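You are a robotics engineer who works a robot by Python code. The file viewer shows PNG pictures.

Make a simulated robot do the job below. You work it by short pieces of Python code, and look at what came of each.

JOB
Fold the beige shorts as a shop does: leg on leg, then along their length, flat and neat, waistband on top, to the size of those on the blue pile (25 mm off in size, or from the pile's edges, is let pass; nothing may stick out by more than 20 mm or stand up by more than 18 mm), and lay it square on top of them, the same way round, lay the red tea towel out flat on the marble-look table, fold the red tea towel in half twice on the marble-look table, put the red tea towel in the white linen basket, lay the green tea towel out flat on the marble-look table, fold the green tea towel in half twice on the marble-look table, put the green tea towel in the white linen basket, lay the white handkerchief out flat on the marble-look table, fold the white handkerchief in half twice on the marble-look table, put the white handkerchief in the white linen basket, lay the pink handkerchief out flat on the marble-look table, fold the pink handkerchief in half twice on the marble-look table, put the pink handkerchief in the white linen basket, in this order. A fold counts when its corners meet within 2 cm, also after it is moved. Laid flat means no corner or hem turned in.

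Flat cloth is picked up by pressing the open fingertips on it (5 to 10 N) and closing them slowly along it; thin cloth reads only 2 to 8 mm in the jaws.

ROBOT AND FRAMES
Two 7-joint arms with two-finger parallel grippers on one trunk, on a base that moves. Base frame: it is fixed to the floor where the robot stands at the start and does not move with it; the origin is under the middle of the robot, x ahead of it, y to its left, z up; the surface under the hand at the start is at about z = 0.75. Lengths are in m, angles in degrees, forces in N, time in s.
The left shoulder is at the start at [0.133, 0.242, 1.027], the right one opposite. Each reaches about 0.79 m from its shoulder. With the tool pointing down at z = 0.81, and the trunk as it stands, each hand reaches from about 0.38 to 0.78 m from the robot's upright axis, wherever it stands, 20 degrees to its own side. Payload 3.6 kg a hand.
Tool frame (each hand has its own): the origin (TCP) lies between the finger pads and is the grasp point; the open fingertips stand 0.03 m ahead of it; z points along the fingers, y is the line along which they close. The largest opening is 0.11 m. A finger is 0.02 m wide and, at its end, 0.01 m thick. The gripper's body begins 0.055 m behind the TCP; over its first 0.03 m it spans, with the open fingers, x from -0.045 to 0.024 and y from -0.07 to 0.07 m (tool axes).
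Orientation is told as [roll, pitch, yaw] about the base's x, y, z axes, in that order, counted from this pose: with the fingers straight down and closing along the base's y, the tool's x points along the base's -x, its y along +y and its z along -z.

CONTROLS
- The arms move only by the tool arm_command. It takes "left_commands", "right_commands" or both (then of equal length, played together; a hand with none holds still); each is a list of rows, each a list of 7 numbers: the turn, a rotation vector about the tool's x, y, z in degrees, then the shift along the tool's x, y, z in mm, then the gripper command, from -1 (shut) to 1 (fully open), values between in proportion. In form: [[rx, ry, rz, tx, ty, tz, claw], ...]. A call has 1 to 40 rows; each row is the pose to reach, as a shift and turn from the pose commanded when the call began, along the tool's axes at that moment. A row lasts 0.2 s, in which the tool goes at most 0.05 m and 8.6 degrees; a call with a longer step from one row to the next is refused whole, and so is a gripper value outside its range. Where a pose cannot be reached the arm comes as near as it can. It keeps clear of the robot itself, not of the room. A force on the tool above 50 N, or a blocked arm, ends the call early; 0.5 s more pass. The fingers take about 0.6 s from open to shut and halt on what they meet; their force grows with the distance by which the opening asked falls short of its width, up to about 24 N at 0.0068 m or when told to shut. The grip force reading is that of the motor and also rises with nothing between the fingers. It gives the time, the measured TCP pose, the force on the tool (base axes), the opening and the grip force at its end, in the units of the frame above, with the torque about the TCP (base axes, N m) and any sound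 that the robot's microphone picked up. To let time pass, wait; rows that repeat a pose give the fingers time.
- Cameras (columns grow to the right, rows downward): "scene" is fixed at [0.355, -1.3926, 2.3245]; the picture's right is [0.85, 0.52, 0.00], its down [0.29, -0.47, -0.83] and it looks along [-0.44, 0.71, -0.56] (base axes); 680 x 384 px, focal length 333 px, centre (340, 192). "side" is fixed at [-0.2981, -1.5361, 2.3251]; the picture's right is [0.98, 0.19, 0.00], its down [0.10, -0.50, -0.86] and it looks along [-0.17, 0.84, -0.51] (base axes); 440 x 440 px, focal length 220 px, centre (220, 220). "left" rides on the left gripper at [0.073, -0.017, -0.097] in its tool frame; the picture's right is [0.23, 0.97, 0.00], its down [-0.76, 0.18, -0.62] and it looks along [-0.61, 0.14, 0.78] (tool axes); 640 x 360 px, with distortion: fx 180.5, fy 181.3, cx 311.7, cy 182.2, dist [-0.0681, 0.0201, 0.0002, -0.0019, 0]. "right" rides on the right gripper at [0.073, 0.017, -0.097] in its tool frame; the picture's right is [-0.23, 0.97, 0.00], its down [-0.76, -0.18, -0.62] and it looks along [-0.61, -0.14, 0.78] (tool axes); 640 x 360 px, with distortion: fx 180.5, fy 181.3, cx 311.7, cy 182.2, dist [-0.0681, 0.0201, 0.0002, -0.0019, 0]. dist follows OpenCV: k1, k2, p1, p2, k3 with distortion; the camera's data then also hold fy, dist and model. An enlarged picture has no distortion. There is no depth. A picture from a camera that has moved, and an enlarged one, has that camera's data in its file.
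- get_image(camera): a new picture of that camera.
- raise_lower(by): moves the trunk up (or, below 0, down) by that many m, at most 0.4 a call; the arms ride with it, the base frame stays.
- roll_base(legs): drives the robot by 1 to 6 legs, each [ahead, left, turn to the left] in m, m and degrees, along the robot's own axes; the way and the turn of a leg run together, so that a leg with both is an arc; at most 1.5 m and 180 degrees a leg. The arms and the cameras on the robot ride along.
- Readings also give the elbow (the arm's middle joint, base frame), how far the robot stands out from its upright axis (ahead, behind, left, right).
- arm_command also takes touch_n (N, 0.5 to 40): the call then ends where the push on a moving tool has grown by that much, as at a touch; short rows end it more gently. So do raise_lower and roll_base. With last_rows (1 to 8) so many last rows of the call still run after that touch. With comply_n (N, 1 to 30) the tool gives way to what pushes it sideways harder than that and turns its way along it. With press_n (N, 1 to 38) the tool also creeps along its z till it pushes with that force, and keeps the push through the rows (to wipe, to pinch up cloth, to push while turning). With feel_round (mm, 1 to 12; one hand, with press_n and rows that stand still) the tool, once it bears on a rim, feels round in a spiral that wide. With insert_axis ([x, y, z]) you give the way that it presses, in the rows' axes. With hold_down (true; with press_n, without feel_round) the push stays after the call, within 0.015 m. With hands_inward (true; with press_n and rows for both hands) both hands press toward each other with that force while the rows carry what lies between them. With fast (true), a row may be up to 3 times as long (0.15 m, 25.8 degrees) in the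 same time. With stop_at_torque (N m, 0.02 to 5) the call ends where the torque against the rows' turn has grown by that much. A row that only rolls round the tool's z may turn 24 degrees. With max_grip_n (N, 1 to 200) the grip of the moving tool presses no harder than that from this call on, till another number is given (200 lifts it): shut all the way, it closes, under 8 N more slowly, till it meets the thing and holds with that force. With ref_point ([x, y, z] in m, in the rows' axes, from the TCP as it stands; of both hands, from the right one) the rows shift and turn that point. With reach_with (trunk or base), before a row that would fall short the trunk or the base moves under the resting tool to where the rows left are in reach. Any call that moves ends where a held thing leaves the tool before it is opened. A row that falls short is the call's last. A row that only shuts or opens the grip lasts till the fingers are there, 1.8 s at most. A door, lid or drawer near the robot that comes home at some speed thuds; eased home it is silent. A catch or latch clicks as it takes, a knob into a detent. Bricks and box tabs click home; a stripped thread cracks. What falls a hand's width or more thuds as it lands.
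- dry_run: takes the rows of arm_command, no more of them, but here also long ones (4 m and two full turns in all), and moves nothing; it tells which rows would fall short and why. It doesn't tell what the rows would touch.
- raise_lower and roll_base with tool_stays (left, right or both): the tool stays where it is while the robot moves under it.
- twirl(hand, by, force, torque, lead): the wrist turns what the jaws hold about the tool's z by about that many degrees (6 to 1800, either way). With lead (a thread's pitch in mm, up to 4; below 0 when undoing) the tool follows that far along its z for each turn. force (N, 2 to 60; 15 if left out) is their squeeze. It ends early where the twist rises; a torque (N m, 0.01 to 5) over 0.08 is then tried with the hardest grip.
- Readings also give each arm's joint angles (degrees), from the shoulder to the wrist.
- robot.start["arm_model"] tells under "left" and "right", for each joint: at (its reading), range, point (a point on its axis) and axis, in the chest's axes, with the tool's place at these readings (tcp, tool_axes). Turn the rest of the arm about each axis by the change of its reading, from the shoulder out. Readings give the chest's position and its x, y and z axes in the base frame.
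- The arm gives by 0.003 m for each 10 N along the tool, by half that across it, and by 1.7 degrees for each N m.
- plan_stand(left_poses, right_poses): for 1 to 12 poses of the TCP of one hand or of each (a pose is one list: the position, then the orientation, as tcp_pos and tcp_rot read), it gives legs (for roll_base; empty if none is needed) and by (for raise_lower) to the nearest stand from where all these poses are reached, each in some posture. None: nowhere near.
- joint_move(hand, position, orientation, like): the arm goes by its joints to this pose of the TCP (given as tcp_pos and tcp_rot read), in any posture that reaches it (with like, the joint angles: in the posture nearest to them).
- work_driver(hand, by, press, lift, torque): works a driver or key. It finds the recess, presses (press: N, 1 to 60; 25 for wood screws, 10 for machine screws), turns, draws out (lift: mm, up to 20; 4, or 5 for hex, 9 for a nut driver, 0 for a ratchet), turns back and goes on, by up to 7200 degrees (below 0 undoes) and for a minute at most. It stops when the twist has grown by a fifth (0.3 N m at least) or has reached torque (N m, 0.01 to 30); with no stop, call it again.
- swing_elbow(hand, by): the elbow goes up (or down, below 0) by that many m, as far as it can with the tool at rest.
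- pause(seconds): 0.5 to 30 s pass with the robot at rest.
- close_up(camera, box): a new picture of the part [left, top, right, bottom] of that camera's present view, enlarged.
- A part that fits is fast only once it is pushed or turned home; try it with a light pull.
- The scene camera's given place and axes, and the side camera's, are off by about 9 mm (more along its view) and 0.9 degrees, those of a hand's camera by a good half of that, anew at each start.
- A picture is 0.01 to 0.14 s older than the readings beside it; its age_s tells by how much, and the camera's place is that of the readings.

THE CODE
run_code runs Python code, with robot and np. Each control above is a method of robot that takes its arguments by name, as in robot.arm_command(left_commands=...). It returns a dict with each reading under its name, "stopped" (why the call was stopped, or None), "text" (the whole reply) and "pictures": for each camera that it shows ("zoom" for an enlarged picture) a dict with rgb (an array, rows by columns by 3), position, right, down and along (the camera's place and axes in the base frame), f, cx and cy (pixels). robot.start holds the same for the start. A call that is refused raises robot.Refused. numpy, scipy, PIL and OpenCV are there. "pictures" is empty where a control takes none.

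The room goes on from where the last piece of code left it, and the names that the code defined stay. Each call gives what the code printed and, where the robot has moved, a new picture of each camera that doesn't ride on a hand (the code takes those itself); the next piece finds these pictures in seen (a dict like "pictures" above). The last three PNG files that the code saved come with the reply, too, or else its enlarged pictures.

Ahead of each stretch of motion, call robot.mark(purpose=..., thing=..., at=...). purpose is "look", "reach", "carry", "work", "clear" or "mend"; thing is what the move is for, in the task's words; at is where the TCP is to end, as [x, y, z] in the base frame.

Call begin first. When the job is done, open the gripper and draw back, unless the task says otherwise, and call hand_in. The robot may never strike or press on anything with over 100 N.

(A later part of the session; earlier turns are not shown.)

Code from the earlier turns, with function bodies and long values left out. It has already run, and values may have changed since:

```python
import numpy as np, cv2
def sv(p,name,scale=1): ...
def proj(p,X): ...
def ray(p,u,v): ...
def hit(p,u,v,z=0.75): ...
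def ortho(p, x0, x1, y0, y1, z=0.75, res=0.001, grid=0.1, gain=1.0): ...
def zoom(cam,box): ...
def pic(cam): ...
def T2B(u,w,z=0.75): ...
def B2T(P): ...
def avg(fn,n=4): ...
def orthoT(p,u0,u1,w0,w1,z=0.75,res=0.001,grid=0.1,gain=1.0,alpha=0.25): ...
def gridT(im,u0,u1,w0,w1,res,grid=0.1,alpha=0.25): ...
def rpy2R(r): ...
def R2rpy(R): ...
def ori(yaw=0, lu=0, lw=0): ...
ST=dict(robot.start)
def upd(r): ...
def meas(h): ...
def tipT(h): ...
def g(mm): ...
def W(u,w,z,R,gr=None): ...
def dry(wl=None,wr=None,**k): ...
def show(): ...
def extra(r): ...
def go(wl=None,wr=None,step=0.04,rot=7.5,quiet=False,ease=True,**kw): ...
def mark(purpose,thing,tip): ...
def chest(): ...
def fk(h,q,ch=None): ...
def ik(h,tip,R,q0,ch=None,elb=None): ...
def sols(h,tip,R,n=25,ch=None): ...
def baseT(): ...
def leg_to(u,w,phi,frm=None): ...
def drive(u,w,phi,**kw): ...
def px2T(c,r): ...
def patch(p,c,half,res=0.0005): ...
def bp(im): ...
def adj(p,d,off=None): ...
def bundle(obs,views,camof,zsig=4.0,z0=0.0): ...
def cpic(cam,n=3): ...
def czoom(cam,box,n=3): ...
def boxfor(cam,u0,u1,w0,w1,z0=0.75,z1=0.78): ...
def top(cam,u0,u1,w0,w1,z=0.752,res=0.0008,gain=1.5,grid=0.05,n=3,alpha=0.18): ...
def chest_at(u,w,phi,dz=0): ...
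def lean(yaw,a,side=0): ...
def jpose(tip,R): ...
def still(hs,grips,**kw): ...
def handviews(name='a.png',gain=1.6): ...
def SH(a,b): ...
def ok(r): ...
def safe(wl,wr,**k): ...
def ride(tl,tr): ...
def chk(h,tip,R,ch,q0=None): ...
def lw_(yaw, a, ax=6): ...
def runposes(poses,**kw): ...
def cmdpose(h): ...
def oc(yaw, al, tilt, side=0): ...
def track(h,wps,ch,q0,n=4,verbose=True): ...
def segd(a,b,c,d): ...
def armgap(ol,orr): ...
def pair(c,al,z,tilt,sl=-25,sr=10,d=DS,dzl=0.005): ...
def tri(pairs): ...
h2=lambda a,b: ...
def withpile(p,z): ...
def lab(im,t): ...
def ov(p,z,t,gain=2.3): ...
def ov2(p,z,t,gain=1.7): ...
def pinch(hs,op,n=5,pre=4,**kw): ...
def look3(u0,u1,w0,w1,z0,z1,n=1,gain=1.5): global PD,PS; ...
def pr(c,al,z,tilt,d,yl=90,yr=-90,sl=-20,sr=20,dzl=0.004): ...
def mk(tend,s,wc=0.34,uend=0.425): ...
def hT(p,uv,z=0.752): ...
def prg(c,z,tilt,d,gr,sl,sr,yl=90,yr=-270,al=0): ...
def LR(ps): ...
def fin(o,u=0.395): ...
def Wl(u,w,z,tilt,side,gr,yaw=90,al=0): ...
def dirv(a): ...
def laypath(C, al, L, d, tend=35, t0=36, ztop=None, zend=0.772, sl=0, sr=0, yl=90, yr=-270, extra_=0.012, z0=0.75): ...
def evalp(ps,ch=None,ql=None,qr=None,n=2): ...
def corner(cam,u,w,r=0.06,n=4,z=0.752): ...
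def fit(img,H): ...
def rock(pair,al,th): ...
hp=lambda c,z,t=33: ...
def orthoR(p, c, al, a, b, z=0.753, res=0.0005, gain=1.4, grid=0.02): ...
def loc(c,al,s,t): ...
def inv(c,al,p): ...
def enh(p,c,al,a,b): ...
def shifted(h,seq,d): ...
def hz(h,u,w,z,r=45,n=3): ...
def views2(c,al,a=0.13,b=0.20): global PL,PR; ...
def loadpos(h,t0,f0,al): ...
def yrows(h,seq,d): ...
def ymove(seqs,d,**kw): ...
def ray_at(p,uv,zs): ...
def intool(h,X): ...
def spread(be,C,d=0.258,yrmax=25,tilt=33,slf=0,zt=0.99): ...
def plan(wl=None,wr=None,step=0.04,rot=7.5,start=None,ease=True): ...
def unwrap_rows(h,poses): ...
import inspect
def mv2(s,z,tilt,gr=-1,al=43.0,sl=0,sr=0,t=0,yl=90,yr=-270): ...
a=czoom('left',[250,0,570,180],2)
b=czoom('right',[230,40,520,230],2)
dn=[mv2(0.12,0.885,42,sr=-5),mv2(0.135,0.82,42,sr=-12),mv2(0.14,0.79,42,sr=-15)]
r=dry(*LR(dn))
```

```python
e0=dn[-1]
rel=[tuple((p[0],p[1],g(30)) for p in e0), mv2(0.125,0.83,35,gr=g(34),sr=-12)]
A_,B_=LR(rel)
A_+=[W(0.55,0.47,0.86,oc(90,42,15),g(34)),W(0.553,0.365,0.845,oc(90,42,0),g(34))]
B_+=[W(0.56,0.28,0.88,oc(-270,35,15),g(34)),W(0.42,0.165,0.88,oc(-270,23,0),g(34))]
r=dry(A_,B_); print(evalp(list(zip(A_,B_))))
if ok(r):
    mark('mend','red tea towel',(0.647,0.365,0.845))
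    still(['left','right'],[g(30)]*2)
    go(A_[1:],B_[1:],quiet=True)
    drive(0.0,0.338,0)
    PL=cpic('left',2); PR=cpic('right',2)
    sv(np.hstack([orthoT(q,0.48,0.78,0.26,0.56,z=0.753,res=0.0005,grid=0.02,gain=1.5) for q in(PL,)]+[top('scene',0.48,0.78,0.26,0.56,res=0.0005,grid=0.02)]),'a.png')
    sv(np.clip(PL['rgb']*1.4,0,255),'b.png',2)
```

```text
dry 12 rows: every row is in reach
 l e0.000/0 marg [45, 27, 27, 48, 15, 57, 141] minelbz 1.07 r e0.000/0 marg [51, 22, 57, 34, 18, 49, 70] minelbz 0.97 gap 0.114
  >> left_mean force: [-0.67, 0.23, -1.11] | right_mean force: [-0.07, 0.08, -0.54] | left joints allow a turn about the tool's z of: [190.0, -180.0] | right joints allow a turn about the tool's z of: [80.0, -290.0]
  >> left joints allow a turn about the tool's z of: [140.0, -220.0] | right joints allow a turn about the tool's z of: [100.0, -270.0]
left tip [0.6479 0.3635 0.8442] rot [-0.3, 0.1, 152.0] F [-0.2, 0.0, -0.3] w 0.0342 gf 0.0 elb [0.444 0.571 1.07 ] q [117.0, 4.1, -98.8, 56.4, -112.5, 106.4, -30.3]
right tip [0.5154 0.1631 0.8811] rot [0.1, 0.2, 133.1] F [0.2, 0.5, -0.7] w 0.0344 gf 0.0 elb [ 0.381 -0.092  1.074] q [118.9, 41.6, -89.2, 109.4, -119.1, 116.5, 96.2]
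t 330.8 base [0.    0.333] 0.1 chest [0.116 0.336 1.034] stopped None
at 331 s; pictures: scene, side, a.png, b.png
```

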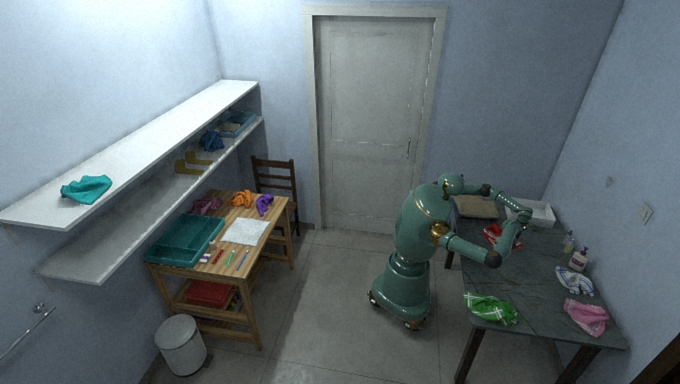

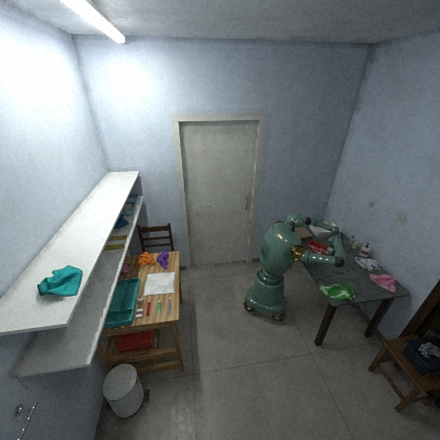

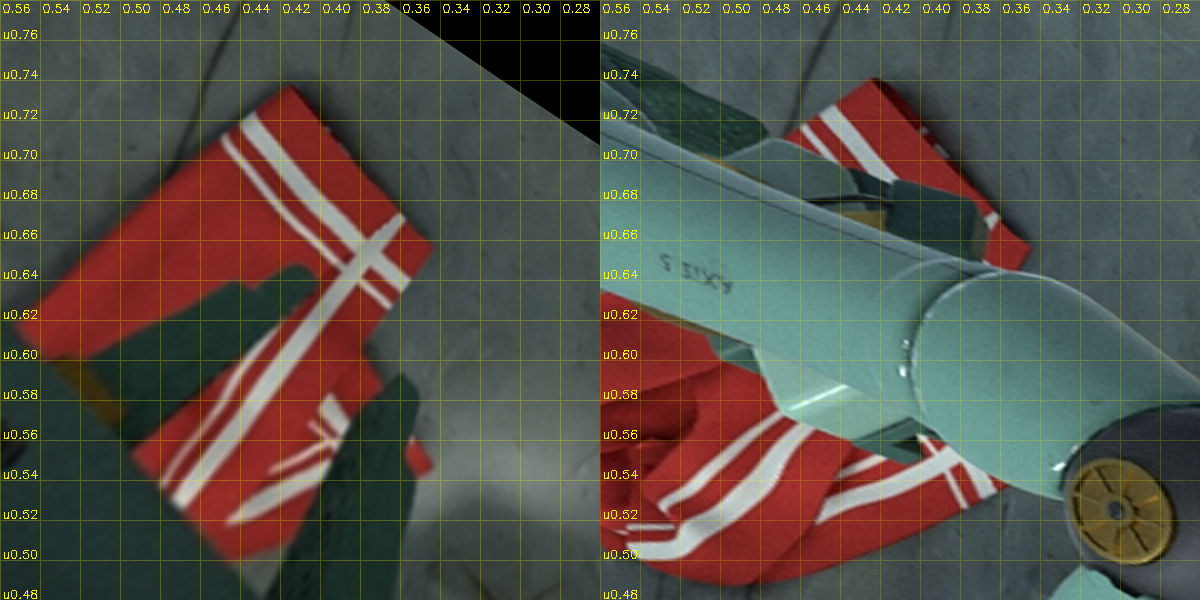

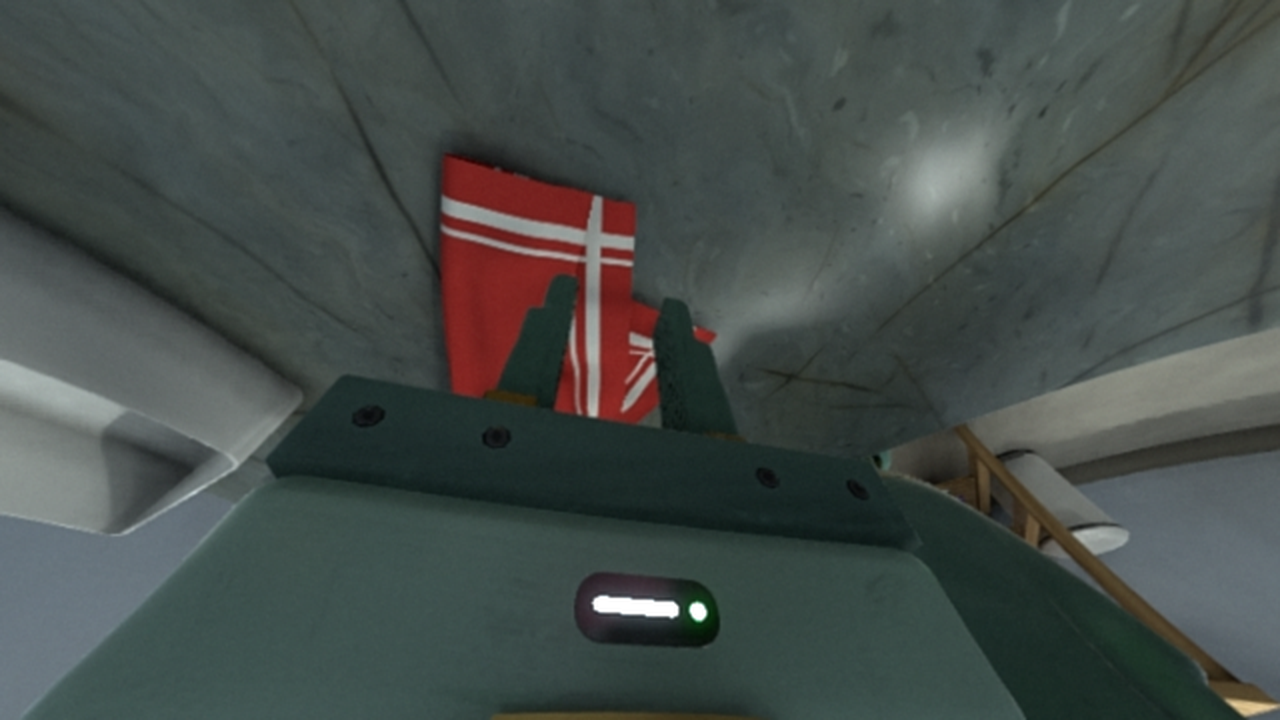

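```python
ZL=czoom('left',[210,60,380,156],4); sv(np.clip(ZL['rgb']*1.7,0,255),'a.png',2)
zs=czoom('scene',boxfor('scene',0.60,0.76,0.32,0.44,0.75,0.77),4); sv(np.clip(zs['rgb']*1.7,0,255),'b.png',2)
zr=hz('right',0.66,0.36,0.755,r=45); sv(np.clip(zr['rgb']*1.5,0,255),'c.png',2)
```

```text
at 331 s; pictures: a.png, b.png, c.png
```

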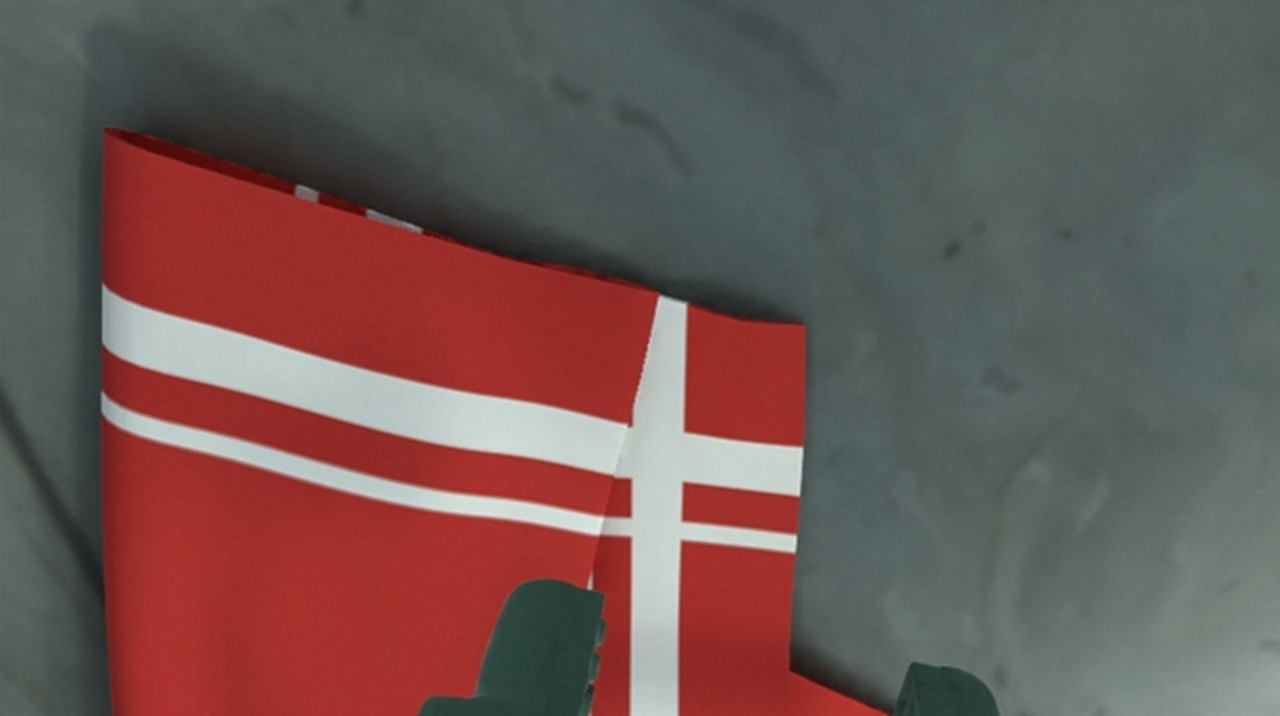

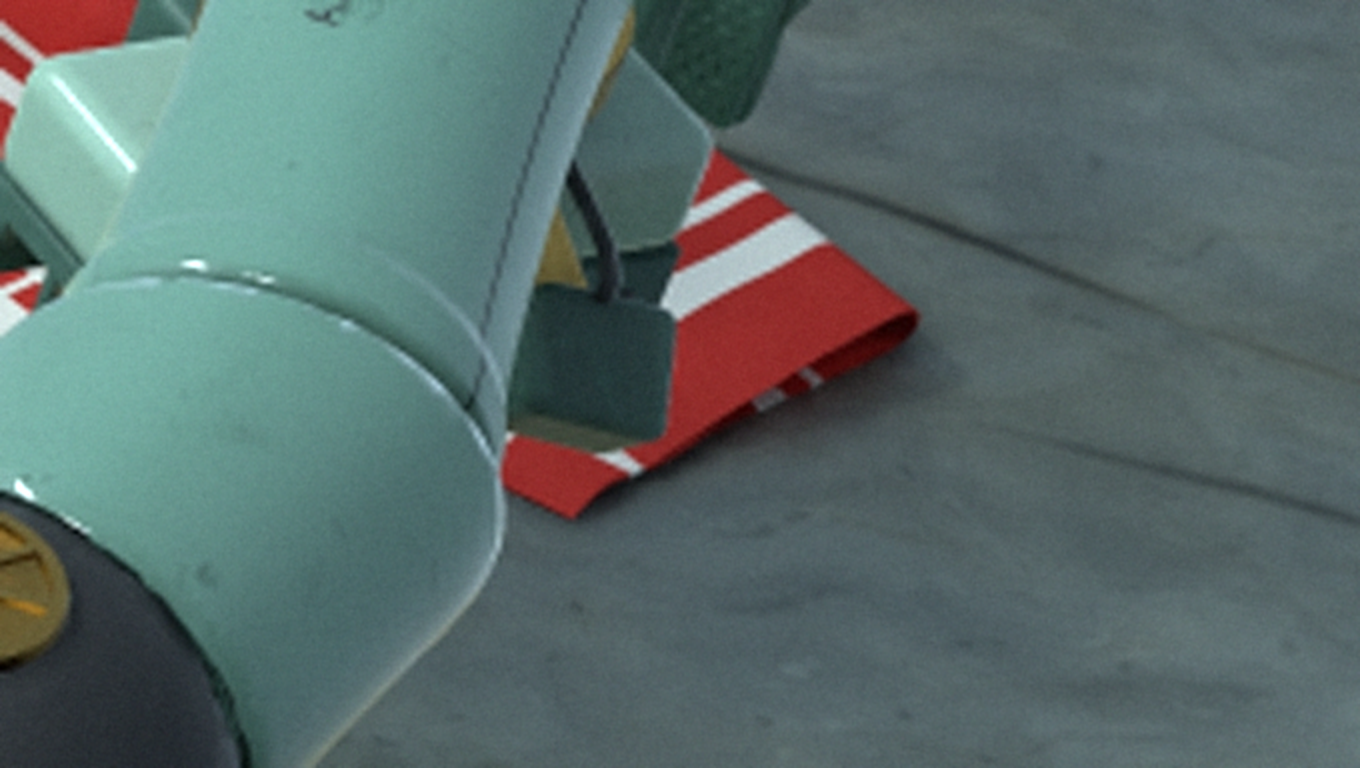

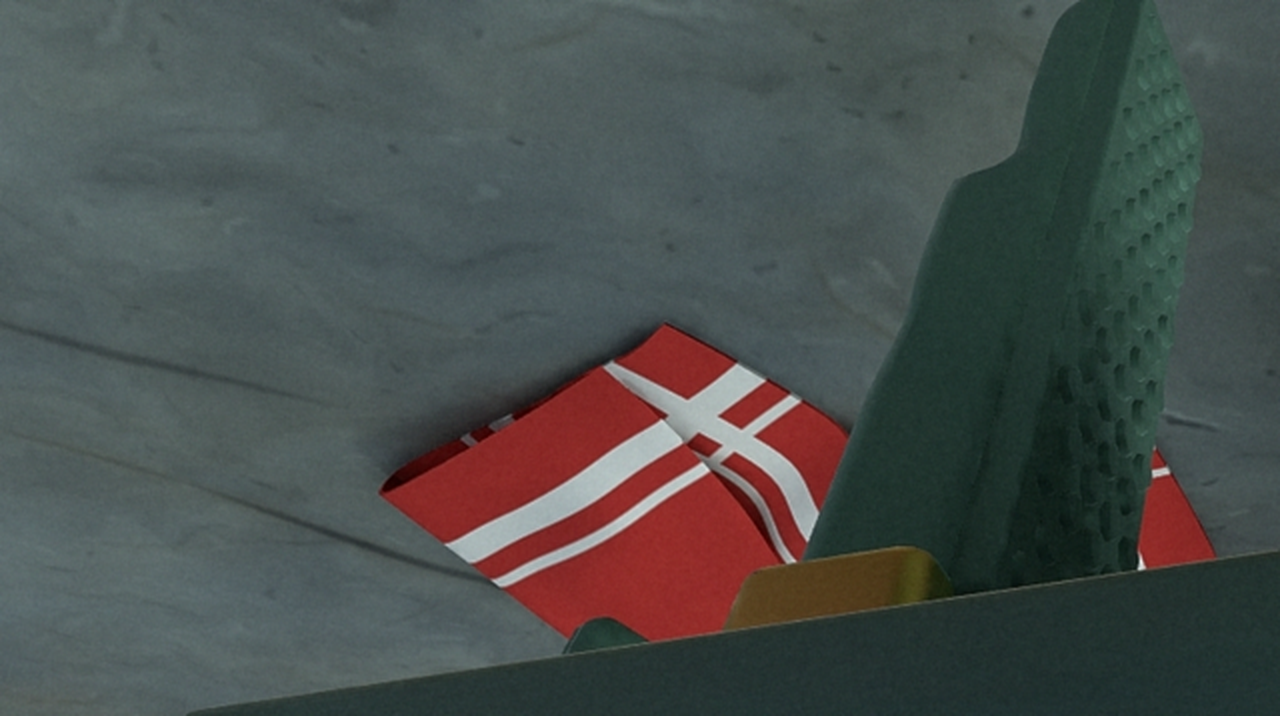

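```python
cA=hT(ZL,(805,324),0.757); e1=hT(ZL,(793,640),0.757); print(cA,e1,np.degrees(np.arctan2(*(e1-cA)[[1,0]])), hT(ZL,(690,303),0.757))
alA=np.degrees(np.arctan2(*(e1-cA)[[1,0]]))-90
pA=loc(cA[:2],alA,5,17); print(pA,alA)
mark('mend','red tea towel',(*pA,0.757))
go([W(*pA,0.785,oc(90,alA,0),g(30)),W(*pA,0.762,oc(90,alA,0),g(30))],None,step=0.03,quiet=True)
ZL=czoom('left',[230,60,400,156],2); sv(np.clip(ZL['rgb']*1.7,0,255),'a.png',2); show()
```

```text
[0.65719965 0.34261478 0.757     ] [0.61183891 0.37456394 0.757     ] 144.84161892189593 [0.67001207 0.35598446 0.757     ]
[0.64618026 0.35649186] 54.84161892189593
  >> left joints allow a turn about the tool's z of: [160.0, -200.0]
left tip [0.646  0.3568 0.7624] rot [0.0, 0.0, 164.6] F [-0.5, 0.1, -0.1] w 0.0312 gf 0.1 elb [0.447 0.563 1.019] q [107.8, 2.8, -98.9, 55.0, -115.7, 98.9, -13.8]
right tip [0.515  0.163  0.8814] rot [0.0, 0.2, 133.1] F [-0.1, 0.6, -0.7] w 0.0344 gf 0.1 elb [ 0.381 -0.092  1.074] q [118.9, 41.6, -89.2, 109.4, -119.1, 116.5, 96.2]
t 332.2 base [0.    0.333] 0.1 chest [0.115 0.336 1.034] stopped None
at 332 s; pictures: scene, side, a.png
```

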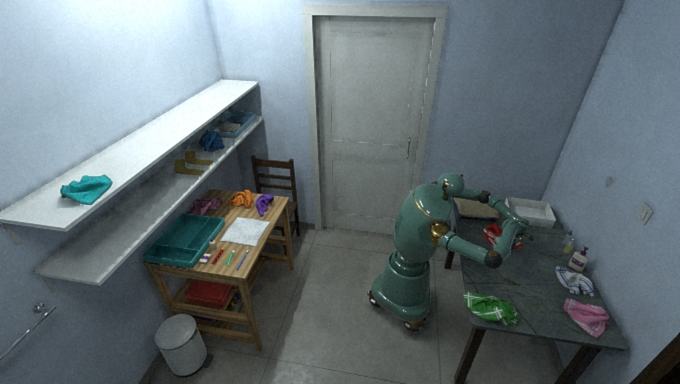

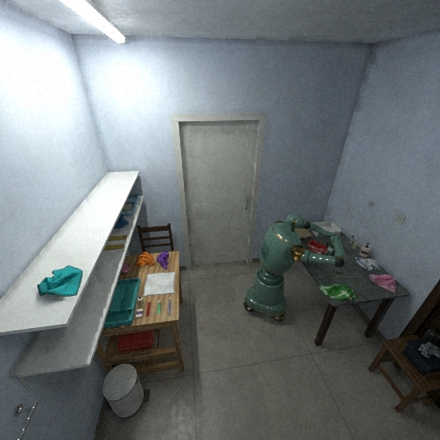

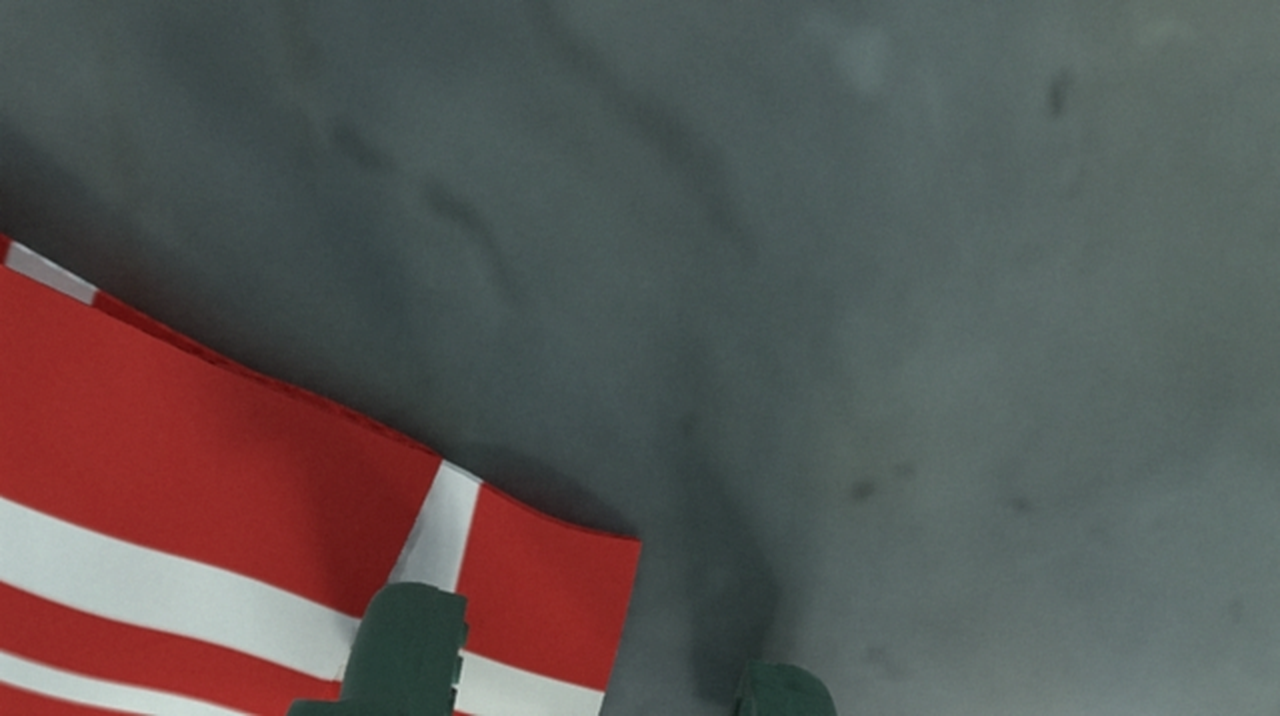

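```python
r=pinch(['left'],30,5); show()
t=tipT('left')
go([W(t[0]+0.003,t[1]+0.003,0.795,oc(90,alA,0),-1)],None,step=0.02)
ZL=czoom('left',[200,40,440,175],2); sv(np.clip(ZL['rgb']*1.7,0,255),'a.png',2)
zr=hz('right',0.65,0.36,0.77,r=45); sv(np.clip(zr['rgb']*1.5,0,255),'c.png',2)
```

```text
>> left_mean force: [-0.45, 0.76, 4.4] | right_mean force: [-0.02, 0.55, -0.69] | left joints allow a turn about the tool's z of: [160.0, -200.0]
left tip [0.6461 0.3566 0.7567] rot [-0.4, 0.0, 164.7] F [-0.3, 0.9, 3.9] w 0.0018 gf 0.9 elb [0.446 0.562 1.016] q [107.3, 2.6, -99.2, 54.7, -116.0, 98.3, -13.3]
right tip [0.5146 0.1633 0.8818] rot [0.0, 0.2, 133.1] F [-0.1, 0.6, -0.7] w 0.0344 gf 0.0 elb [ 0.381 -0.092  1.074] q [118.8, 41.6, -89.2, 109.4, -119.1, 116.5, 96.2]
t 338.9 base [0.    0.333] 0.1 chest [0.114 0.336 1.034] stopped None
  >> left joints allow a turn about the tool's z of: [150.0, -200.0]
left tip [0.6485 0.3597 0.7939] rot [0.4, -0.1, 164.9] F [-0.4, 0.0, -0.3] w 0.0 gf 18.6 elb [0.447 0.566 1.038] q [111.2, 3.3, -98.8, 54.9, -114.1, 102.0, -15.7]
right tip [0.5151 0.1632 0.8816] rot [0.0, 0.2, 133.1] F [0.2, 0.4, -0.7] w 0.0344 gf 0.0 elb [ 0.381 -0.092  1.074] q [118.9, 41.6, -89.2, 109.4, -119.1, 116.5, 96.2]
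t 340.1 base [0.    0.333] 0.1 chest [0.115 0.336 1.034] stopped None
at 340 s; pictures: scene, side, a.png, c.png
```

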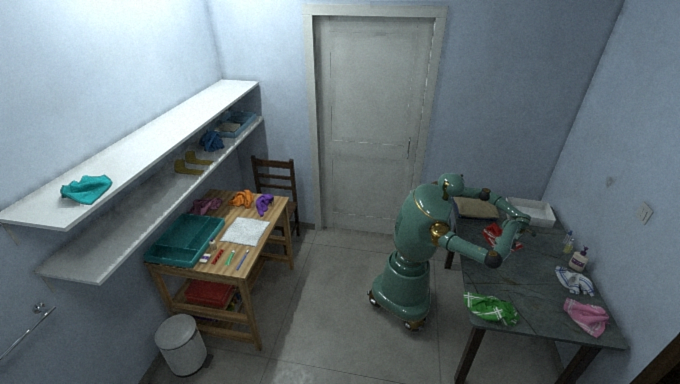

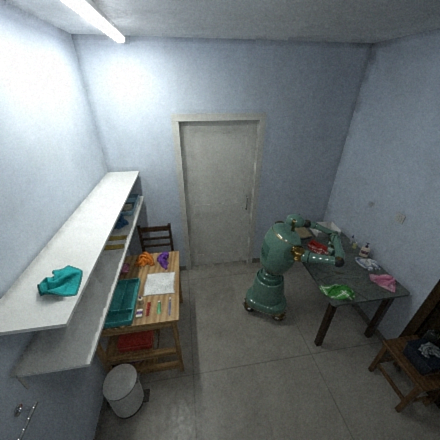

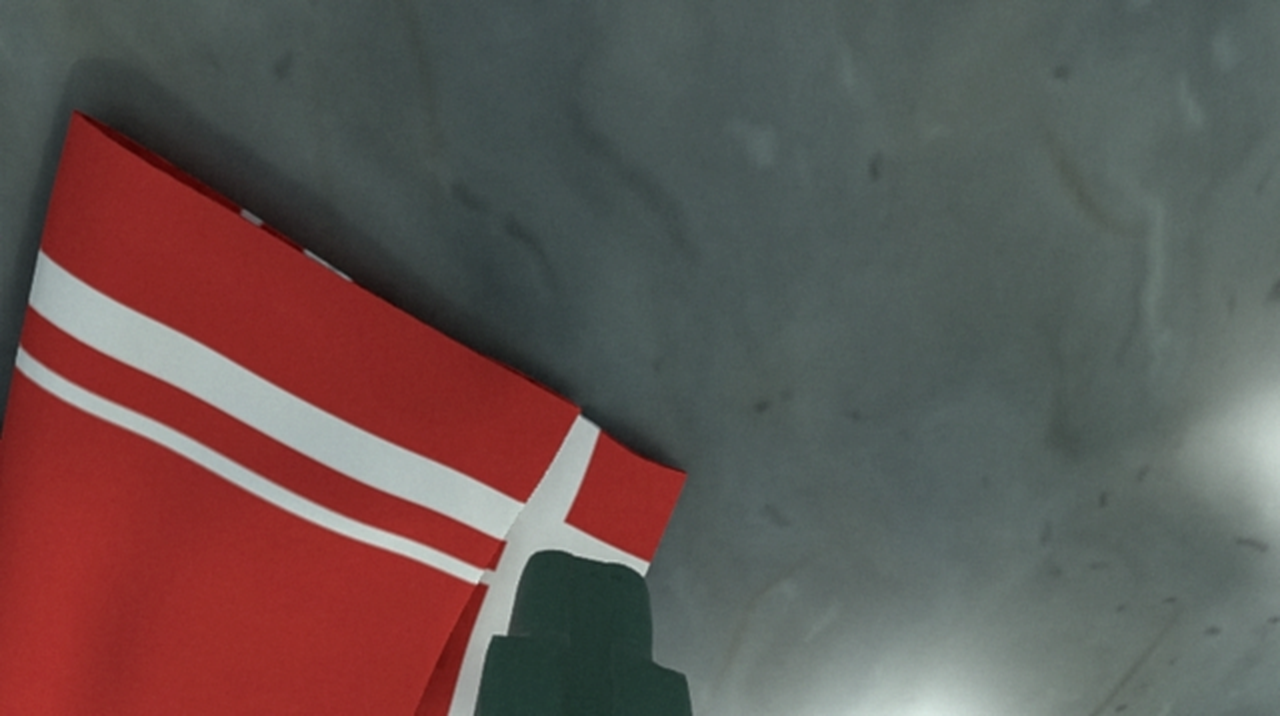

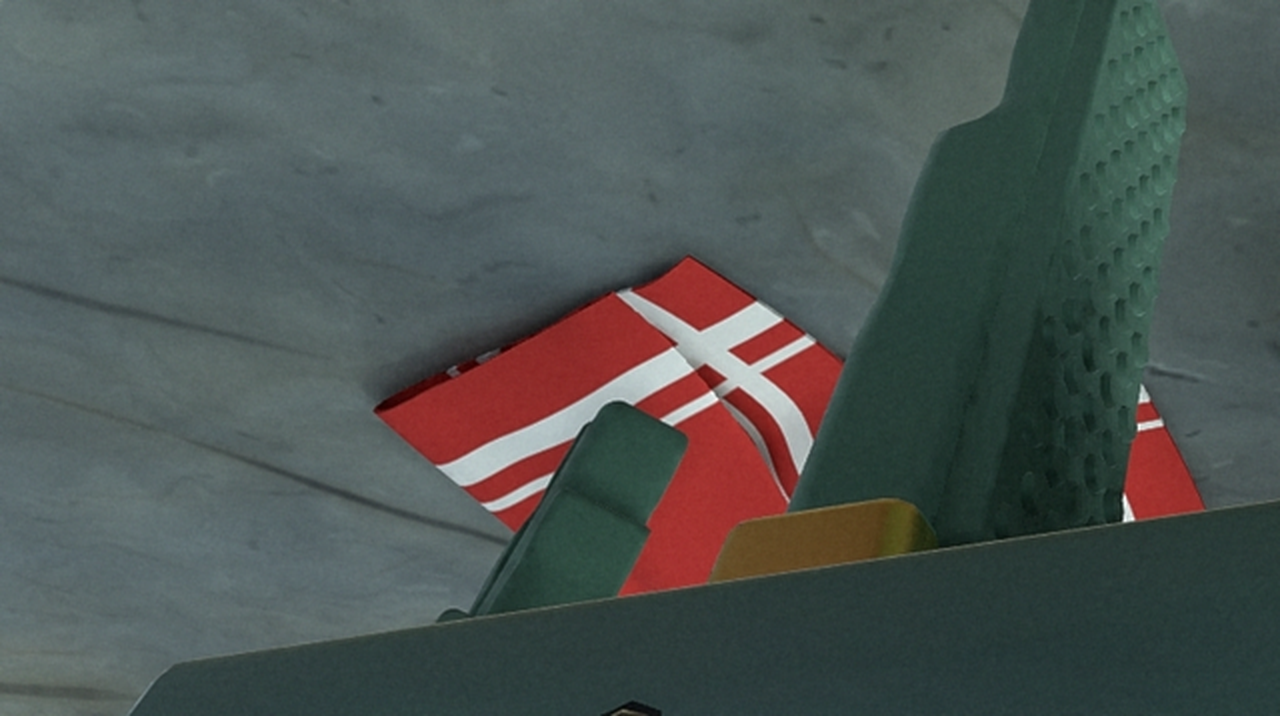

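```python
for nm,uv in [('corner',(686,472)),('edge',(648,572)),('pleat at hem',(581,410)),('ridge',(76,112)),('Afar thick',(325,265)),('pleat2',(483,585)),('pleat3',(420,705))]:
    print(nm,np.round(hT(ZL,uv,0.757),4))
print(tri([(ZL,h2(686,472)),(zr,h2(688,256))]),tri([(ZL,h2(581,410)),(zr,h2(617,291))]),tri([(ZL,h2(76,112)),(zr,h2(374,411))]))
PL=cpic('left',3)
sv(np.hstack([orthoR(PL,pA,alA,0.08,0.09,z=0.757,res=0.00025,grid=0.01),orthoR(cpic('right',3),pA,alA,0.08,0.09,z=0.753,res=0.00025,grid=0.01)]),'a.png')
```

```text
corner [0.6482 0.335  0.757 ]
edge [0.6309 0.3485 0.757 ]
pleat at hem [0.6662 0.3493 0.757 ]
ridge [0.7347 0.4036 0.757 ]
Afar thick [0.7034 0.3799 0.757 ]
pleat2 [0.6406 0.3811 0.757 ]
pleat3 [0.6183 0.4074 0.757 ]
(array([0.6473, 0.3359, 0.7578]), array([1.4, 1.4])) (array([0.6656, 0.3501, 0.7587]), array([1.4, 1.4])) (array([0.7331, 0.4022, 0.7625]), array([1.4, 1.4]))
at 340 s; pictures: a.png
```

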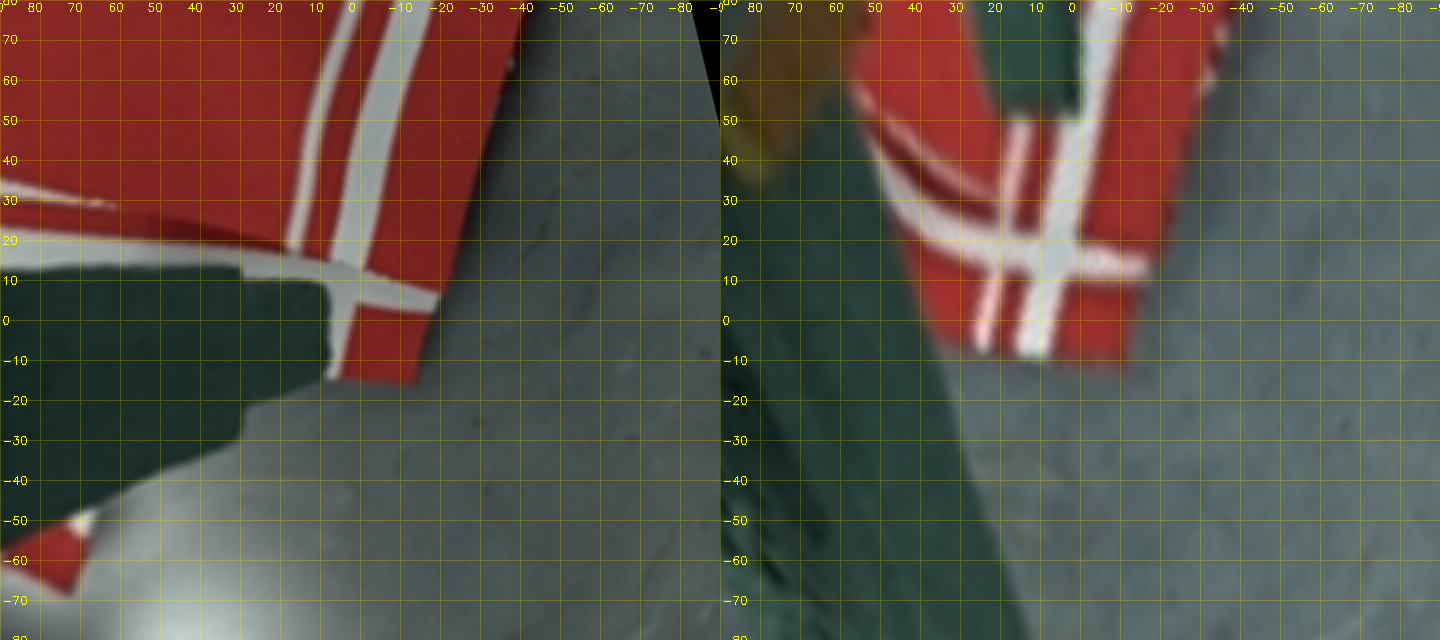

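```python
pA2=loc(pA,alA,-3.5,10); al2=alA+55
mark('mend','red tea towel',(*pA2,0.757))
go([W(*pA2,0.778,oc(90,al2,0),g(34)),W(*pA2,0.761,oc(90,al2,0),g(34))],None,step=0.03,rot=8,quiet=True)
ZL=czoom('left',[210,50,420,168],2); sv(np.clip(ZL['rgb']*1.7,0,255),'a.png',2); show()
```

```text
>> left joints allow a turn about the tool's z of: [220.0, -140.0]
left tip [0.6365 0.3592 0.7609] rot [0.1, 0.0, -140.1] F [-0.4, -0.2, 0.1] w 0.034 gf 0.1 elb [0.446 0.577 1.01 ] q [105.8, 5.3, -94.9, 59.8, -121.1, 101.3, 43.3]
right tip [0.515  0.1632 0.8817] rot [0.0, 0.2, 133.1] F [0.3, 0.4, -0.7] w 0.0344 gf 0.1 elb [ 0.381 -0.092  1.074] q [118.9, 41.6, -89.2, 109.4, -119.1, 116.5, 96.2]
t 342.4 base [0.    0.333] 0.1 chest [0.115 0.336 1.034] stopped None
at 342 s; pictures: scene, side, a.png
```

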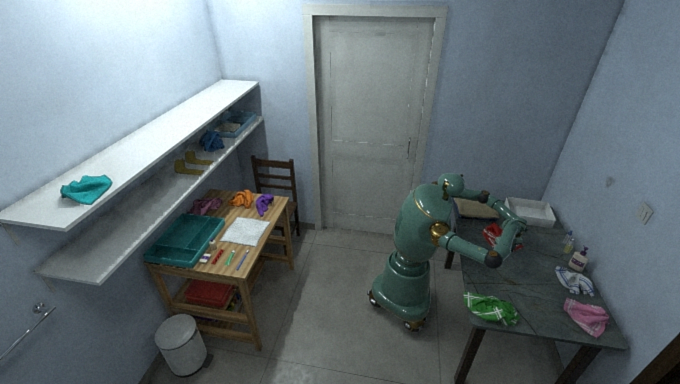

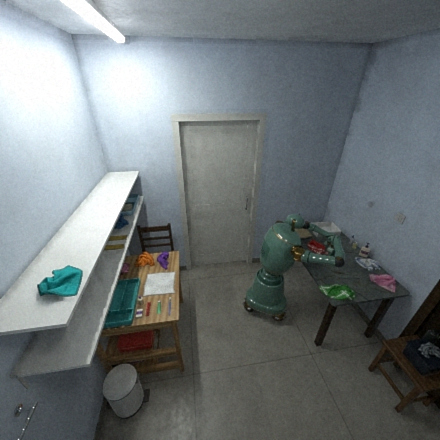

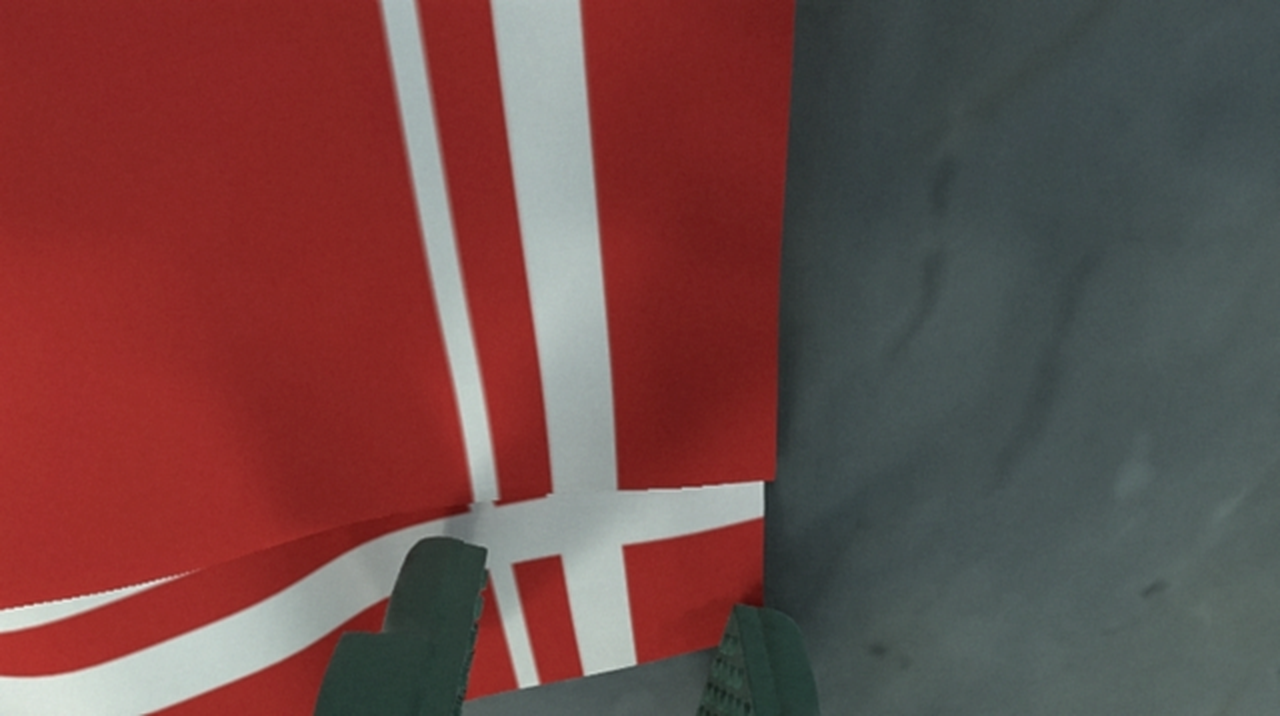

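```python
pA3=loc(pA2,al2,4,0)
go([W(*pA3,0.758,oc(90,al2,0),g(34))],None,quiet=True)
r=pinch(['left'],34,6,pre=3); print(ST['left_grip_width'],ST['left_gripper_force'],tipT('left'))
t=tipT('left')
go([W(t[0],t[1],0.79,oc(90,al2,0),-1)],None,step=0.02)
ZL=czoom('left',[190,40,450,186],2); sv(np.clip(ZL['rgb']*1.7,0,255),'a.png',2)
zr=hz('right',0.64,0.36,0.77,r=45); sv(np.clip(zr['rgb']*1.5,0,255),'c.png',2)
```

```text
>> left joints allow a turn about the tool's z of: [220.0, -140.0]
  >> left_mean force: [-0.57, -0.07, 5.37] | right_mean force: [0.12, 0.44, -0.65] | left joints allow a turn about the tool's z of: [220.0, -140.0]
0.0025 24.1 [0.6346503  0.36320054 0.75620046]
  >> left joints allow a turn about the tool's z of: [210.0, -140.0]
left tip [0.634  0.3629 0.7885] rot [0.0, -0.2, -140.3] F [-0.5, 0.0, -0.4] w 0.0025 gf 24.2 elb [0.447 0.584 1.028] q [108.9, 6.4, -94.8, 61.8, -119.8, 104.1, 42.3]
right tip [0.5151 0.1632 0.8817] rot [0.0, 0.2, 133.1] F [0.3, 0.2, -0.8] w 0.0344 gf 0.1 elb [ 0.381 -0.092  1.074] q [118.9, 41.6, -89.2, 109.4, -119.1, 116.5, 96.2]
t 346.9 base [0.    0.333] 0.1 chest [0.115 0.336 1.034] stopped None
at 347 s; pictures: scene, side, a.png, c.png
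```

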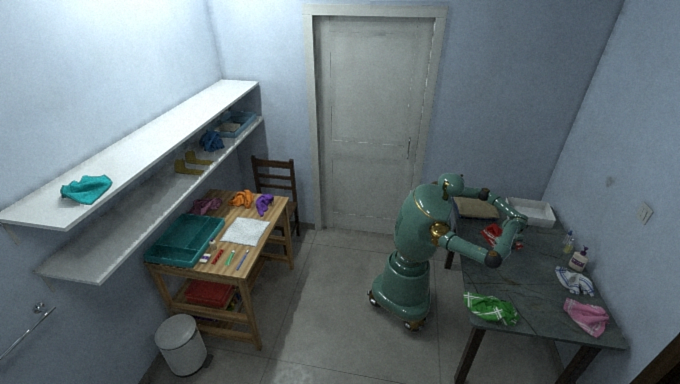

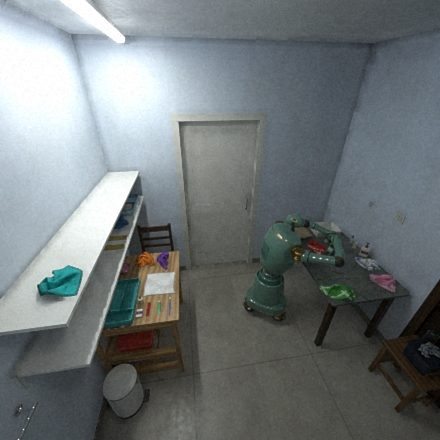

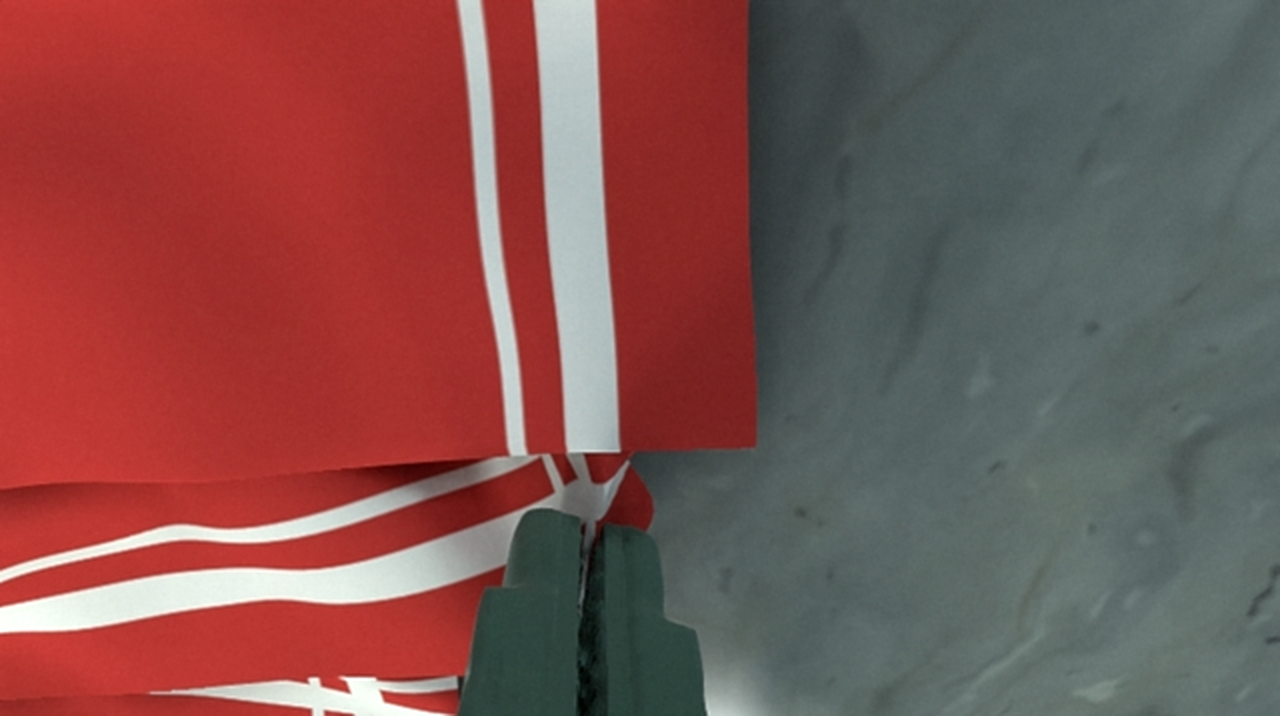

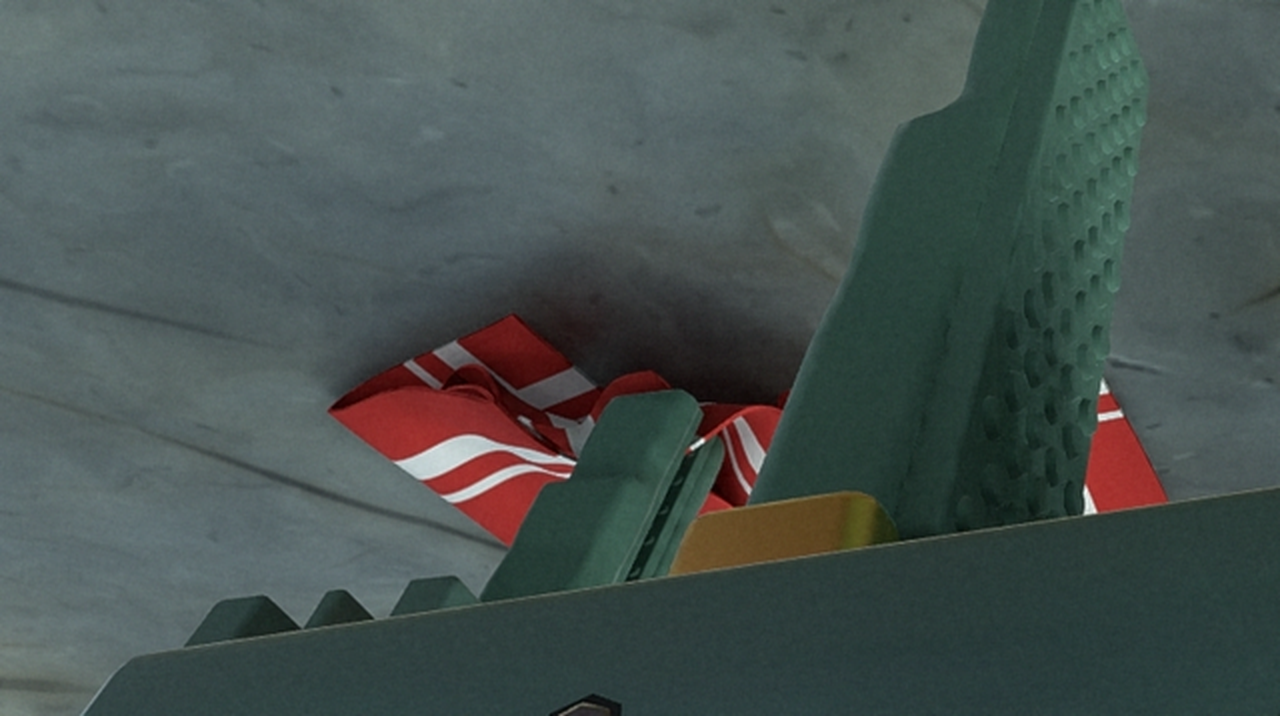

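```python
A_=[W(0.645,0.42,0.85,oc(90,al2+12,0),-1),W(0.65,0.51,0.885,oc(90,150,0),-1)]
B_=[W(0.525,0.24,0.85,oc(-270,40,0),g(36)),W(0.553,0.35,0.80,oc(-270,60,0),g(36))]
r=dry(A_,B_); print(evalp(list(zip(A_,B_))))
if ok(r):
    mark('mend','red tea towel',(0.553,0.35,0.80))
    go(A_,B_)
    PR=cpic('right',3)
    sv(orthoR(PR,np.array([0.553,0.36]),60,0.08,0.10,z=0.752,res=0.00025,grid=0.01),'a.png')
    sv(top('scene',0.42,0.80,0.24,0.64,res=0.0005,grid=0.02),'b.png')
```

```text
dry 8 rows: every row is in reach
 l e0.000/0 marg [51, 34, 53, 62, 43, 48, 107] minelbz 1.05 r e0.000/0 marg [53, 31, 53, 37, 44, 50, 79] minelbz 1.04 gap 0.187
  >> left joints allow a turn about the tool's z of: [240.0, -120.0] | right joints allow a turn about the tool's z of: [120.0, -240.0]
left tip [0.6504 0.5103 0.8856] rot [-0.1, -0.2, -99.9] F [-0.2, 0.0, -0.3] w 0.0025 gf 24.2 elb [0.422 0.687 1.08 ] q [119.1, 25.9, -93.6, 69.3, -119.9, 115.9, 65.0]
right tip [0.5522 0.3502 0.7992] rot [0.4, -0.1, 169.8] F [0.2, 0.2, -0.3] w 0.0344 gf 0.1 elb [0.446 0.082 1.038] q [110.8, 7.3, -94.6, 81.7, -119.7, 104.5, 71.4]
t 348.9 base [0.    0.333] 0.1 chest [0.115 0.336 1.034] stopped None
at 349 s; pictures: scene, side, a.png, b.png
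```

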